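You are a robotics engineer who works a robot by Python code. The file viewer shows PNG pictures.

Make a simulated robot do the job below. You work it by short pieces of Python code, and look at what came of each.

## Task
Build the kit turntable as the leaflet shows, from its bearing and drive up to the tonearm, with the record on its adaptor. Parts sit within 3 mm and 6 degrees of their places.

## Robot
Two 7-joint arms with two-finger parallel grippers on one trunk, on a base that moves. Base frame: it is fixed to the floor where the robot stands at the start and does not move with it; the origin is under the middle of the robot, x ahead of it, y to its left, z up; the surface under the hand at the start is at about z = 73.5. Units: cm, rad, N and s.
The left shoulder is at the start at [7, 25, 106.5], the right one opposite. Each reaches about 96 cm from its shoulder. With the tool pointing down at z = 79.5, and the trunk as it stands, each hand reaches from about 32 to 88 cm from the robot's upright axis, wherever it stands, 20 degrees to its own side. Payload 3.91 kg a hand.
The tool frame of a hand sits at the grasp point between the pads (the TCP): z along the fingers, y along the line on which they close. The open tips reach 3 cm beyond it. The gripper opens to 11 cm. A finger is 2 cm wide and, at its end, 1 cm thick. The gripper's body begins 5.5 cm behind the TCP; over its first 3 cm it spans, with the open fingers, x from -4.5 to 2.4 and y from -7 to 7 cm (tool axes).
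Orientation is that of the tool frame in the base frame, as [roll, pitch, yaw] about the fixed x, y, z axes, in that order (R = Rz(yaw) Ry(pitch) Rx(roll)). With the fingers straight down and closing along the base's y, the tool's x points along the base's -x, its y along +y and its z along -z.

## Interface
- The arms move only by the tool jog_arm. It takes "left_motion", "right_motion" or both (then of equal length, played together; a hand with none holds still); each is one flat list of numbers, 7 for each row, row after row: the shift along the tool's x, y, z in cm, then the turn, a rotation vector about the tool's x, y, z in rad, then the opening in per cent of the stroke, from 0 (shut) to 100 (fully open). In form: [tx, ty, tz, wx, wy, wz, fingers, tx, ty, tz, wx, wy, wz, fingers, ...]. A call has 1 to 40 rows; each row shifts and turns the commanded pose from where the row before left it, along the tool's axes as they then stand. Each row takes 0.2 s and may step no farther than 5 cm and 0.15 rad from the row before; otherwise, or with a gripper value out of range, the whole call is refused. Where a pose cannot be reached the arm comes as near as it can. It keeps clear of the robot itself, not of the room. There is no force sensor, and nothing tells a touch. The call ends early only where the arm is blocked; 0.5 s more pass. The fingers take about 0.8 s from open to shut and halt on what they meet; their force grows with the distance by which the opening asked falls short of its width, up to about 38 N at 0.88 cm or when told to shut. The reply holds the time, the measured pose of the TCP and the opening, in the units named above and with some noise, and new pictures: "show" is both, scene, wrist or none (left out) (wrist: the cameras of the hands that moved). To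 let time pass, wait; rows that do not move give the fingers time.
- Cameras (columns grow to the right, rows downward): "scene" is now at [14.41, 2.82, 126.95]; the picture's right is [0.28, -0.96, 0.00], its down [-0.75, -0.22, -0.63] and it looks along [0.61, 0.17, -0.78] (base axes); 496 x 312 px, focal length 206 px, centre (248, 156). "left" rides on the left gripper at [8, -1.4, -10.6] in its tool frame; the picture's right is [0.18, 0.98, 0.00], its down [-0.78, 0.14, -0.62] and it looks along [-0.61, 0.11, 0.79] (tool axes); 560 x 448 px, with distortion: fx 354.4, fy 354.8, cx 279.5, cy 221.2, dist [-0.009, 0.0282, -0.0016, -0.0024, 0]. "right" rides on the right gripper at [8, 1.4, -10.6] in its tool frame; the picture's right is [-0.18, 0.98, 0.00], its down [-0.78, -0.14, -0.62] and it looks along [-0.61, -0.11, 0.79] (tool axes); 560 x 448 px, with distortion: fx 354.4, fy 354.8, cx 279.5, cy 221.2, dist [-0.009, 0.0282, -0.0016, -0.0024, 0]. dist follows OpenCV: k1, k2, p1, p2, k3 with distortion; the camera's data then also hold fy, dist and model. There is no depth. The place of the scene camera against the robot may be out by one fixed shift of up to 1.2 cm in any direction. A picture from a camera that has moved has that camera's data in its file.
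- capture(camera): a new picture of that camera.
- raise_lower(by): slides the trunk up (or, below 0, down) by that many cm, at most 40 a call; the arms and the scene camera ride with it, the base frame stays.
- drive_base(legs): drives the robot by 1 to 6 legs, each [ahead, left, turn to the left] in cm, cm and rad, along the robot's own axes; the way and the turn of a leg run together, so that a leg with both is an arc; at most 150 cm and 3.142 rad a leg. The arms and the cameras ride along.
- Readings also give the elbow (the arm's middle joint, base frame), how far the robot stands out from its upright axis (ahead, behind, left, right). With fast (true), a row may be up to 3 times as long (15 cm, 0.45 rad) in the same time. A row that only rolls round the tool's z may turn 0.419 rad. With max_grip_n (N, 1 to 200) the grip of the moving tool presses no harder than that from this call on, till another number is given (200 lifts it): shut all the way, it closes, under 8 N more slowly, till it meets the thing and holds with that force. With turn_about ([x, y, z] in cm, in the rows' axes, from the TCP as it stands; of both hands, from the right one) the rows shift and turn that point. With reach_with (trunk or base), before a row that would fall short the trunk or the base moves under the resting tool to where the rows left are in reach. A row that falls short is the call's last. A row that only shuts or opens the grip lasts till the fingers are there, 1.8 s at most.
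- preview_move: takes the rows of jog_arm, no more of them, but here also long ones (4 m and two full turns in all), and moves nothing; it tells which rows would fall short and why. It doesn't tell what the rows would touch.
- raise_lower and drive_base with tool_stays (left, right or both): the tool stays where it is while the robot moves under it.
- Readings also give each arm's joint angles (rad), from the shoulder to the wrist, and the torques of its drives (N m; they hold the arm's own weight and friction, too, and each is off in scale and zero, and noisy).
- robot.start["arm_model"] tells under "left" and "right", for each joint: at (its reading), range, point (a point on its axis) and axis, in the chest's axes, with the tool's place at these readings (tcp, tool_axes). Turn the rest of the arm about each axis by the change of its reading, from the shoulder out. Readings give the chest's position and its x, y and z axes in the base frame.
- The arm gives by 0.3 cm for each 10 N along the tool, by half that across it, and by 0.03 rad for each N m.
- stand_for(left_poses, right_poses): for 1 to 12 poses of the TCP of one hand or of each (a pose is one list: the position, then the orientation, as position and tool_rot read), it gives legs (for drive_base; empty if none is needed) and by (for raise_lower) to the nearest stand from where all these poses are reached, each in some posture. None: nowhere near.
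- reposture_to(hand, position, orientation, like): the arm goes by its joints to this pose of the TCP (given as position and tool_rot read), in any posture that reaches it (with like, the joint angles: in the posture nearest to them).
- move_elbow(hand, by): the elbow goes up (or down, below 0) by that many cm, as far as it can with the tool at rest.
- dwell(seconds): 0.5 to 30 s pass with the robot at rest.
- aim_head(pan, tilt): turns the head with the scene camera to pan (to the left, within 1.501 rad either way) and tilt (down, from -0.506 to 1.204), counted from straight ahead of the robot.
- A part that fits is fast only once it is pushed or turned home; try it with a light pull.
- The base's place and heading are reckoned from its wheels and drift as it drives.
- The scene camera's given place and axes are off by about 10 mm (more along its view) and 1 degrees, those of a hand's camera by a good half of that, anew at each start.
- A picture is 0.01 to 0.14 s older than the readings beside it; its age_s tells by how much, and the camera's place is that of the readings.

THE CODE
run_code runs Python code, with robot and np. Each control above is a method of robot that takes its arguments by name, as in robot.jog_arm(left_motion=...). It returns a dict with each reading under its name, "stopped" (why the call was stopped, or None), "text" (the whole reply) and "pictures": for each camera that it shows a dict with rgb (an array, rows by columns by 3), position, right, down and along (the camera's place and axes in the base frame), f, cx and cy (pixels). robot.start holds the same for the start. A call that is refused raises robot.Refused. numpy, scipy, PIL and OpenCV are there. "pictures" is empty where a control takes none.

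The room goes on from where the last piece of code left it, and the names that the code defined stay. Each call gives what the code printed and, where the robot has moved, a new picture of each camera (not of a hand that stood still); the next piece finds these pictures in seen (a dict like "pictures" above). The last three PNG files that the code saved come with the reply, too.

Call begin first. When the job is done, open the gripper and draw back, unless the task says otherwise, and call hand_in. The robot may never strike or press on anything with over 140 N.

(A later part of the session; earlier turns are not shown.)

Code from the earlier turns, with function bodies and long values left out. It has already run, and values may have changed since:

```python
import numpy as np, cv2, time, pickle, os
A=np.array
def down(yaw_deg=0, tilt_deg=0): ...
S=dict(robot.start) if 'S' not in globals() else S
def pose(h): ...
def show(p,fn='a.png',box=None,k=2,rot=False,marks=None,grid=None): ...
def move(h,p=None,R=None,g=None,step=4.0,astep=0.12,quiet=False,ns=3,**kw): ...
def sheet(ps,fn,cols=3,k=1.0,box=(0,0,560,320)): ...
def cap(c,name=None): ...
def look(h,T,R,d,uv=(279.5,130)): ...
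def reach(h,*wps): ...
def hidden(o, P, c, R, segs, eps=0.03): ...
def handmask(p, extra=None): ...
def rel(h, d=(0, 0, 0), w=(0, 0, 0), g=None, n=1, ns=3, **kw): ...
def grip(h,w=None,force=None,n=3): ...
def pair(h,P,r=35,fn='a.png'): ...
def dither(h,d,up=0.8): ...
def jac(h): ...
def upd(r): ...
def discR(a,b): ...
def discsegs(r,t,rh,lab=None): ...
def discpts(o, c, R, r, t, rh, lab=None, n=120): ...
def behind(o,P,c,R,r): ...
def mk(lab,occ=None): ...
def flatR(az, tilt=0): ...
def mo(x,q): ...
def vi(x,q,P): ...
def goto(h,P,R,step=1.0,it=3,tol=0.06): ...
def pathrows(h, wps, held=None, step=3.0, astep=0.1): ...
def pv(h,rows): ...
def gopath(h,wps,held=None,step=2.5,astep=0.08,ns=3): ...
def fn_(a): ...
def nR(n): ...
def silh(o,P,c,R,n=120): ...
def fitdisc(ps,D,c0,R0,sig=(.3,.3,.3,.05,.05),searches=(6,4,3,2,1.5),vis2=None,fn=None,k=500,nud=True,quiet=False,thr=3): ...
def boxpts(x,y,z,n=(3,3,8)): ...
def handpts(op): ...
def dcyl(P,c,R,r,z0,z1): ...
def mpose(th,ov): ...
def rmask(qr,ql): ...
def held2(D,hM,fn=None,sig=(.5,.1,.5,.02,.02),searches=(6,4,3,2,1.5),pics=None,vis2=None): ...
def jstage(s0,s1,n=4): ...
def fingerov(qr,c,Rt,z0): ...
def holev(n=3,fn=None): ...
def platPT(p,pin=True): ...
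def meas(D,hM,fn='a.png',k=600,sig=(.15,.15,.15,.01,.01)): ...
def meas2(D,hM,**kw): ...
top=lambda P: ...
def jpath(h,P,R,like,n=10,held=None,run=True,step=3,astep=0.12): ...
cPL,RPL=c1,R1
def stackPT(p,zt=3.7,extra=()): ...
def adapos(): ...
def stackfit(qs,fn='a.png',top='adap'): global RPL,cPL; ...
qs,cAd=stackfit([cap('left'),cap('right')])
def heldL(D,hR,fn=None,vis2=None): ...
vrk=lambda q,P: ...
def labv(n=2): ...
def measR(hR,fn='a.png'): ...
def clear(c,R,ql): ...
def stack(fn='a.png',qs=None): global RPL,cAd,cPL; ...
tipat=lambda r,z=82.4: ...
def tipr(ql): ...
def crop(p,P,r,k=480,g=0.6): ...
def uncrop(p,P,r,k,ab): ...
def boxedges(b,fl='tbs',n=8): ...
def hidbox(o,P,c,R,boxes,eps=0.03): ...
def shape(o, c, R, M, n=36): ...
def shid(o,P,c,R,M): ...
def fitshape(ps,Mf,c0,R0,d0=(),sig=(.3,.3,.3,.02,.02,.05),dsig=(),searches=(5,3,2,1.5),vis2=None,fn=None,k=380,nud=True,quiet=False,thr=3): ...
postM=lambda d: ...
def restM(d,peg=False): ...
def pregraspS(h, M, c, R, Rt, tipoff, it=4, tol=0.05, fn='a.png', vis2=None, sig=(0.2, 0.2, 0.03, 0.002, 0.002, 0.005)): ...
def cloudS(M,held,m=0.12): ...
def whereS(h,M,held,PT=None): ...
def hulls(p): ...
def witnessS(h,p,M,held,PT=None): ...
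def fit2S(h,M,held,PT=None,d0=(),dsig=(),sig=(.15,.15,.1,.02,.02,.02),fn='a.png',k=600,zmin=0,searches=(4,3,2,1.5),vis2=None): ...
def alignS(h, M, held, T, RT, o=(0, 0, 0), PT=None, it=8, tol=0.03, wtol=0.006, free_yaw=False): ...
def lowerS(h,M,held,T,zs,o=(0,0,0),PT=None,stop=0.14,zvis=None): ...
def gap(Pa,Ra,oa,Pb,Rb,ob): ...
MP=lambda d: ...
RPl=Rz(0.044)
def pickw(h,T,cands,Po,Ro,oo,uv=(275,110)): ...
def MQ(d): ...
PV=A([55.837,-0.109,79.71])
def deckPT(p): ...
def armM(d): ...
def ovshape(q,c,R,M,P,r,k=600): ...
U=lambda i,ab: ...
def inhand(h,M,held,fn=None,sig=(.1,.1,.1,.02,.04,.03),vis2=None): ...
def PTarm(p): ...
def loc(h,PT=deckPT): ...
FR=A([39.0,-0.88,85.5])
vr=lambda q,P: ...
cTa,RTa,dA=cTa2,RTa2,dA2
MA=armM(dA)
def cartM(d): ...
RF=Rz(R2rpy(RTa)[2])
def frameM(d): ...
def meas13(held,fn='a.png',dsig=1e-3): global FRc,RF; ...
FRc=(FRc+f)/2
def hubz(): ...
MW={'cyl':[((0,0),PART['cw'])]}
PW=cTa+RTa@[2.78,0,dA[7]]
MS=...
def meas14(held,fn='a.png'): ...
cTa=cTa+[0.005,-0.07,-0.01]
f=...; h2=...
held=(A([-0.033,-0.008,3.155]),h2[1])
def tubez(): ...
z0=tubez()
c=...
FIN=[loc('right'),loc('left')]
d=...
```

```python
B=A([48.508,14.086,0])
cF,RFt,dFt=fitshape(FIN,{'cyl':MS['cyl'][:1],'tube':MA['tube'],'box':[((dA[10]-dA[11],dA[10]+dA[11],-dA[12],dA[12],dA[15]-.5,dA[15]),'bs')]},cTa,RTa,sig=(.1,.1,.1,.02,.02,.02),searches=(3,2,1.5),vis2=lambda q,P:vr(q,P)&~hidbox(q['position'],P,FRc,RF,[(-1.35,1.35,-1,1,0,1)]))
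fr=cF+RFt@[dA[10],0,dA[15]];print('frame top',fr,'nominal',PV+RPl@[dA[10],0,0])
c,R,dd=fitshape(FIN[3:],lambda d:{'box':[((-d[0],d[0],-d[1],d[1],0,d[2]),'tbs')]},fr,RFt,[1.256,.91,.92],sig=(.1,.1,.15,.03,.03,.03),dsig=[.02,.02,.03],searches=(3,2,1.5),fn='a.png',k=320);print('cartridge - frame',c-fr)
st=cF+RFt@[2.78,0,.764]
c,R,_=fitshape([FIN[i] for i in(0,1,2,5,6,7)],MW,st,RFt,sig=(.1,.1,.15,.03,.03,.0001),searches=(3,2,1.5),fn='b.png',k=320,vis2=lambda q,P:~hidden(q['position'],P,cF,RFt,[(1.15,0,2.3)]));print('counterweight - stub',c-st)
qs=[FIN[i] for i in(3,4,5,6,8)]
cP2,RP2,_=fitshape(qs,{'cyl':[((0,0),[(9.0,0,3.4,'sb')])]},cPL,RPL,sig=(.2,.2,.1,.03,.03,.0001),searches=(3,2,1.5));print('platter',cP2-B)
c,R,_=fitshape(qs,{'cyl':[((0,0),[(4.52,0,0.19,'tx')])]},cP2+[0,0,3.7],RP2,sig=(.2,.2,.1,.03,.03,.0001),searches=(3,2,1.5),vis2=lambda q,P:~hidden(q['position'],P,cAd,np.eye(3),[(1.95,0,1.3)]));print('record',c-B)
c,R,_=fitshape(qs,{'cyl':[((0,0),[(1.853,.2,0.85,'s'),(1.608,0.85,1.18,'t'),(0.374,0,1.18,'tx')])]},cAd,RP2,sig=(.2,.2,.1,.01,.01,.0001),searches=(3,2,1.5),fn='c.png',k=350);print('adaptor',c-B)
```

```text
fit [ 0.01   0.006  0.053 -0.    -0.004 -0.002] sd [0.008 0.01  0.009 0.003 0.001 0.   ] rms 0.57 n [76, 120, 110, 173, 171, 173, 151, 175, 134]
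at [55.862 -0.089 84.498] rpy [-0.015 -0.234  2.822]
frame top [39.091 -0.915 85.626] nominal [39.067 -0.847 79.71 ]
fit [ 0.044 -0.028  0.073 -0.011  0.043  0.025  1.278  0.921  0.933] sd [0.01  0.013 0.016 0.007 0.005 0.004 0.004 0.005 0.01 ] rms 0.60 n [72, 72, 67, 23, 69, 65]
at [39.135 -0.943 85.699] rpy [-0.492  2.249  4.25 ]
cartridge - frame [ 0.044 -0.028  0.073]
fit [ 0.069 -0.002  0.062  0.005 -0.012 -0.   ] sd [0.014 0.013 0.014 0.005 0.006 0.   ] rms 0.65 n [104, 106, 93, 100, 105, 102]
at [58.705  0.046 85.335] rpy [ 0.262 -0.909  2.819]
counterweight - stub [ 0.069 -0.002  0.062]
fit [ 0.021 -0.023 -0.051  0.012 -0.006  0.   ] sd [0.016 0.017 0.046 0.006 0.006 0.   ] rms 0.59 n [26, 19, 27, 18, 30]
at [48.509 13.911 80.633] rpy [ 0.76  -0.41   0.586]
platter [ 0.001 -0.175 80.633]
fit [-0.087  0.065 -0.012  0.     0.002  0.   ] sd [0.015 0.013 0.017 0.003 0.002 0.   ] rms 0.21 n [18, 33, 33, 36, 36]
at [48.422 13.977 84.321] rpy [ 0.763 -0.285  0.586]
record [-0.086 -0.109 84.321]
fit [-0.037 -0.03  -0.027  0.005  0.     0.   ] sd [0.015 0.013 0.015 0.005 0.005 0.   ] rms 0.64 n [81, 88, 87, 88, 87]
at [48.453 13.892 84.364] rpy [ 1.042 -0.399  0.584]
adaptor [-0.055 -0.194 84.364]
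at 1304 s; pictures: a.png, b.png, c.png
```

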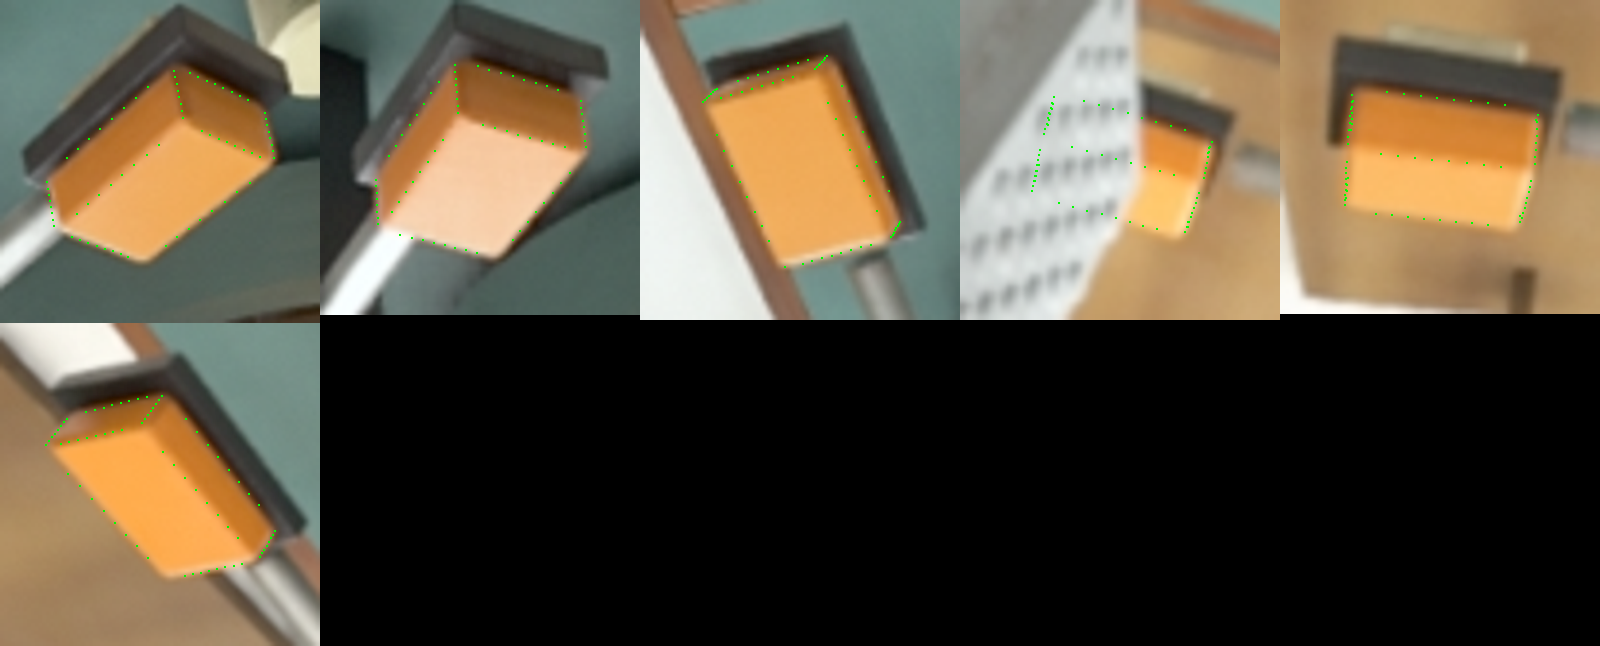

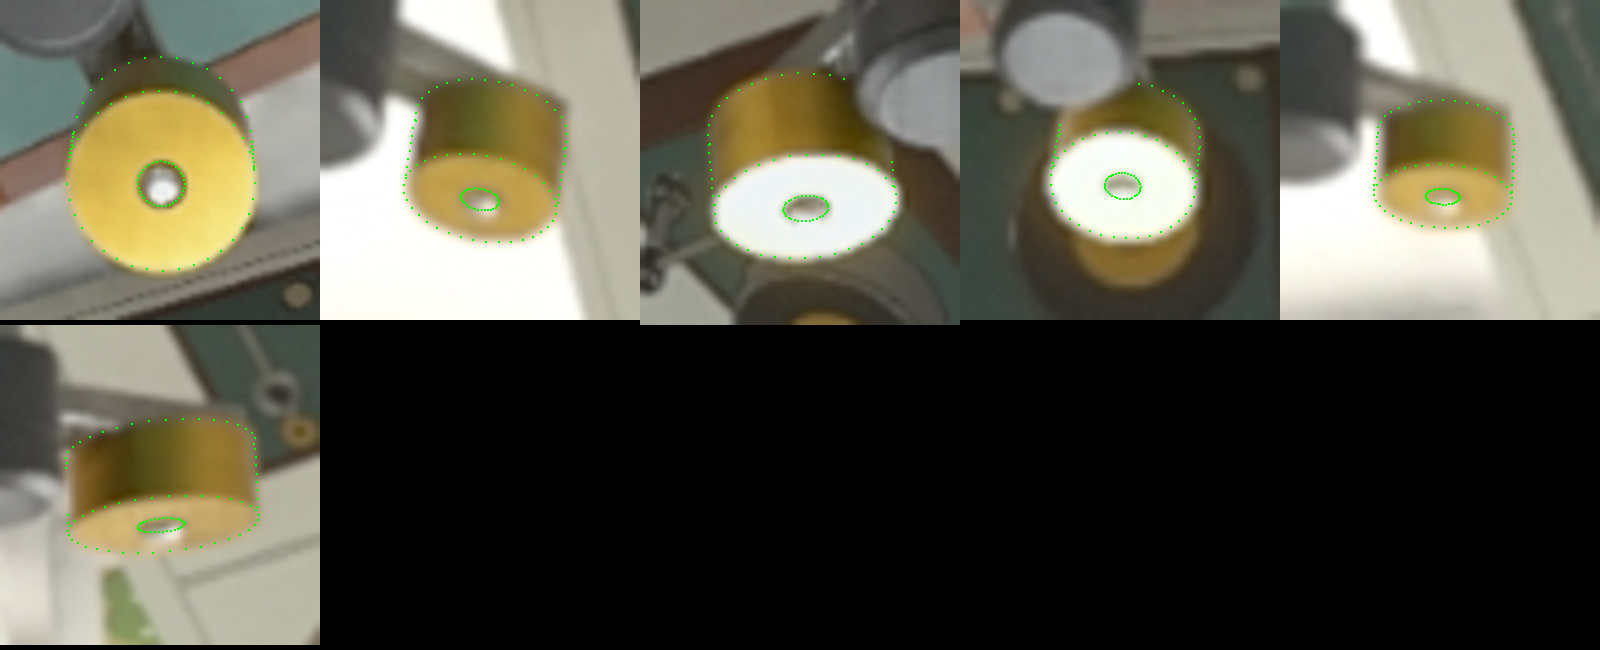

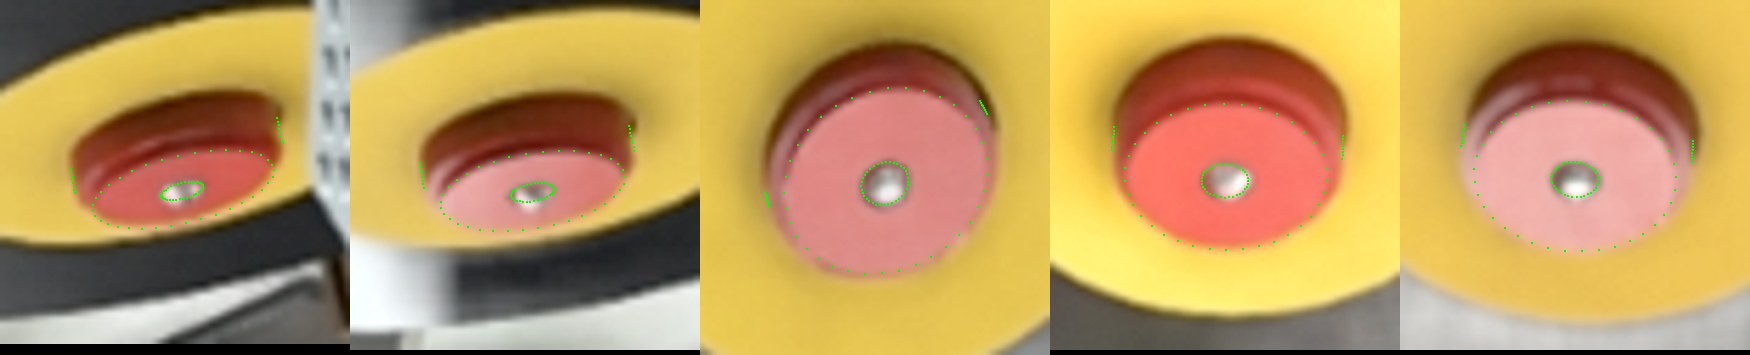

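```python
gopath('left',[([40,20,106],down(-20,10)),([42,40,110],down(-10,0))],step=3)
gopath('right',[([42,-26,110],down(10,0))],step=3)
upd(robot.dwell(seconds=5));r=upd(robot.aim_head(pan=0.15,tilt=0.9))
p=cap('scene');show(p,'a.png',k=3.2)
print(S['left_opening'],S['right_opening'],pose('left')[0],pose('right')[0])
```

```text
left err [ 0.137  0.015 -0.03 ] [-0.242 -0.19  -0.217] q [1.751, 1.335, -1.672, 2.087, 1.639, -1.616, 0.581] elbow [ 12.6  63.6 127.2] open 10.99
right err [-0.037 -0.014 -0.05 ] [-0.203 -0.036 -0.167] q [1.625, 1.045, -1.532, 2.161, -1.501, 1.623, -2.203] elbow [ 23.6 -58.5 126.9] open 11.02
10.99 11.02 [ 41.833  39.975 110.06 ] [ 42.027 -25.986 110.05 ]
at 1315 s; pictures: scene, right, left, a.png
```

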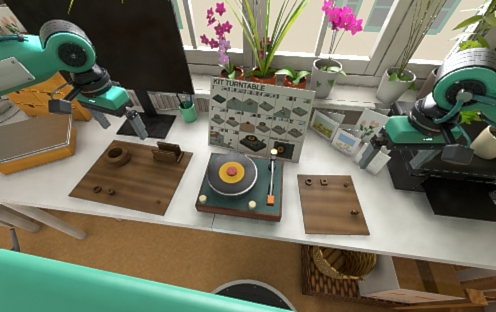

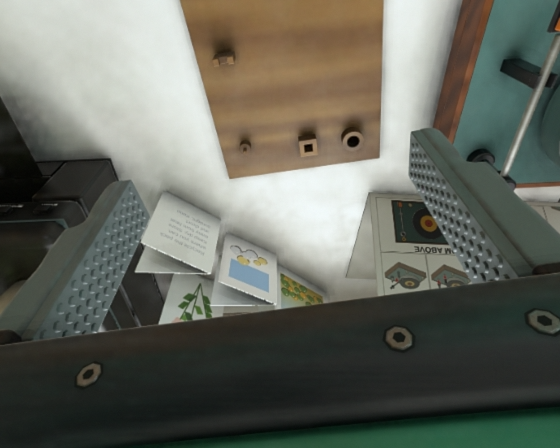

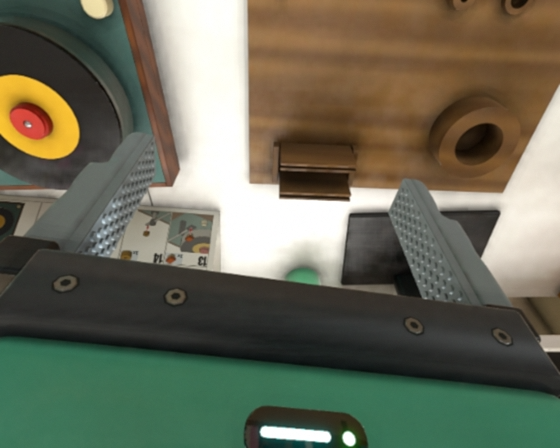

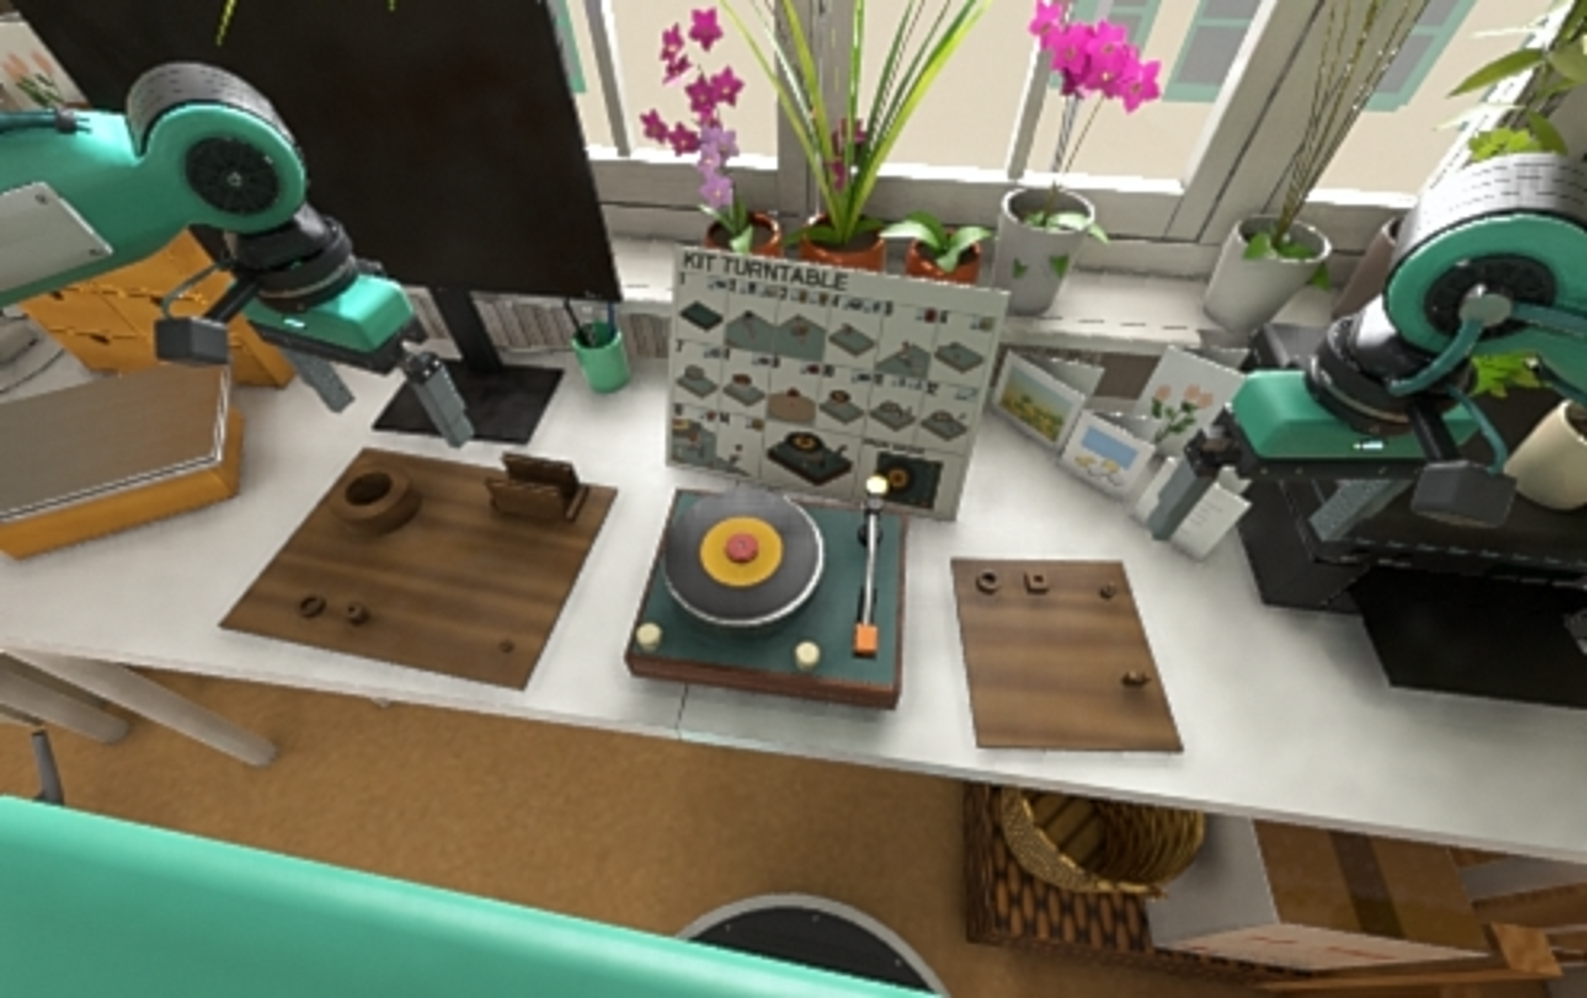

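Request:
hand_in()

```text
Handed in.
```

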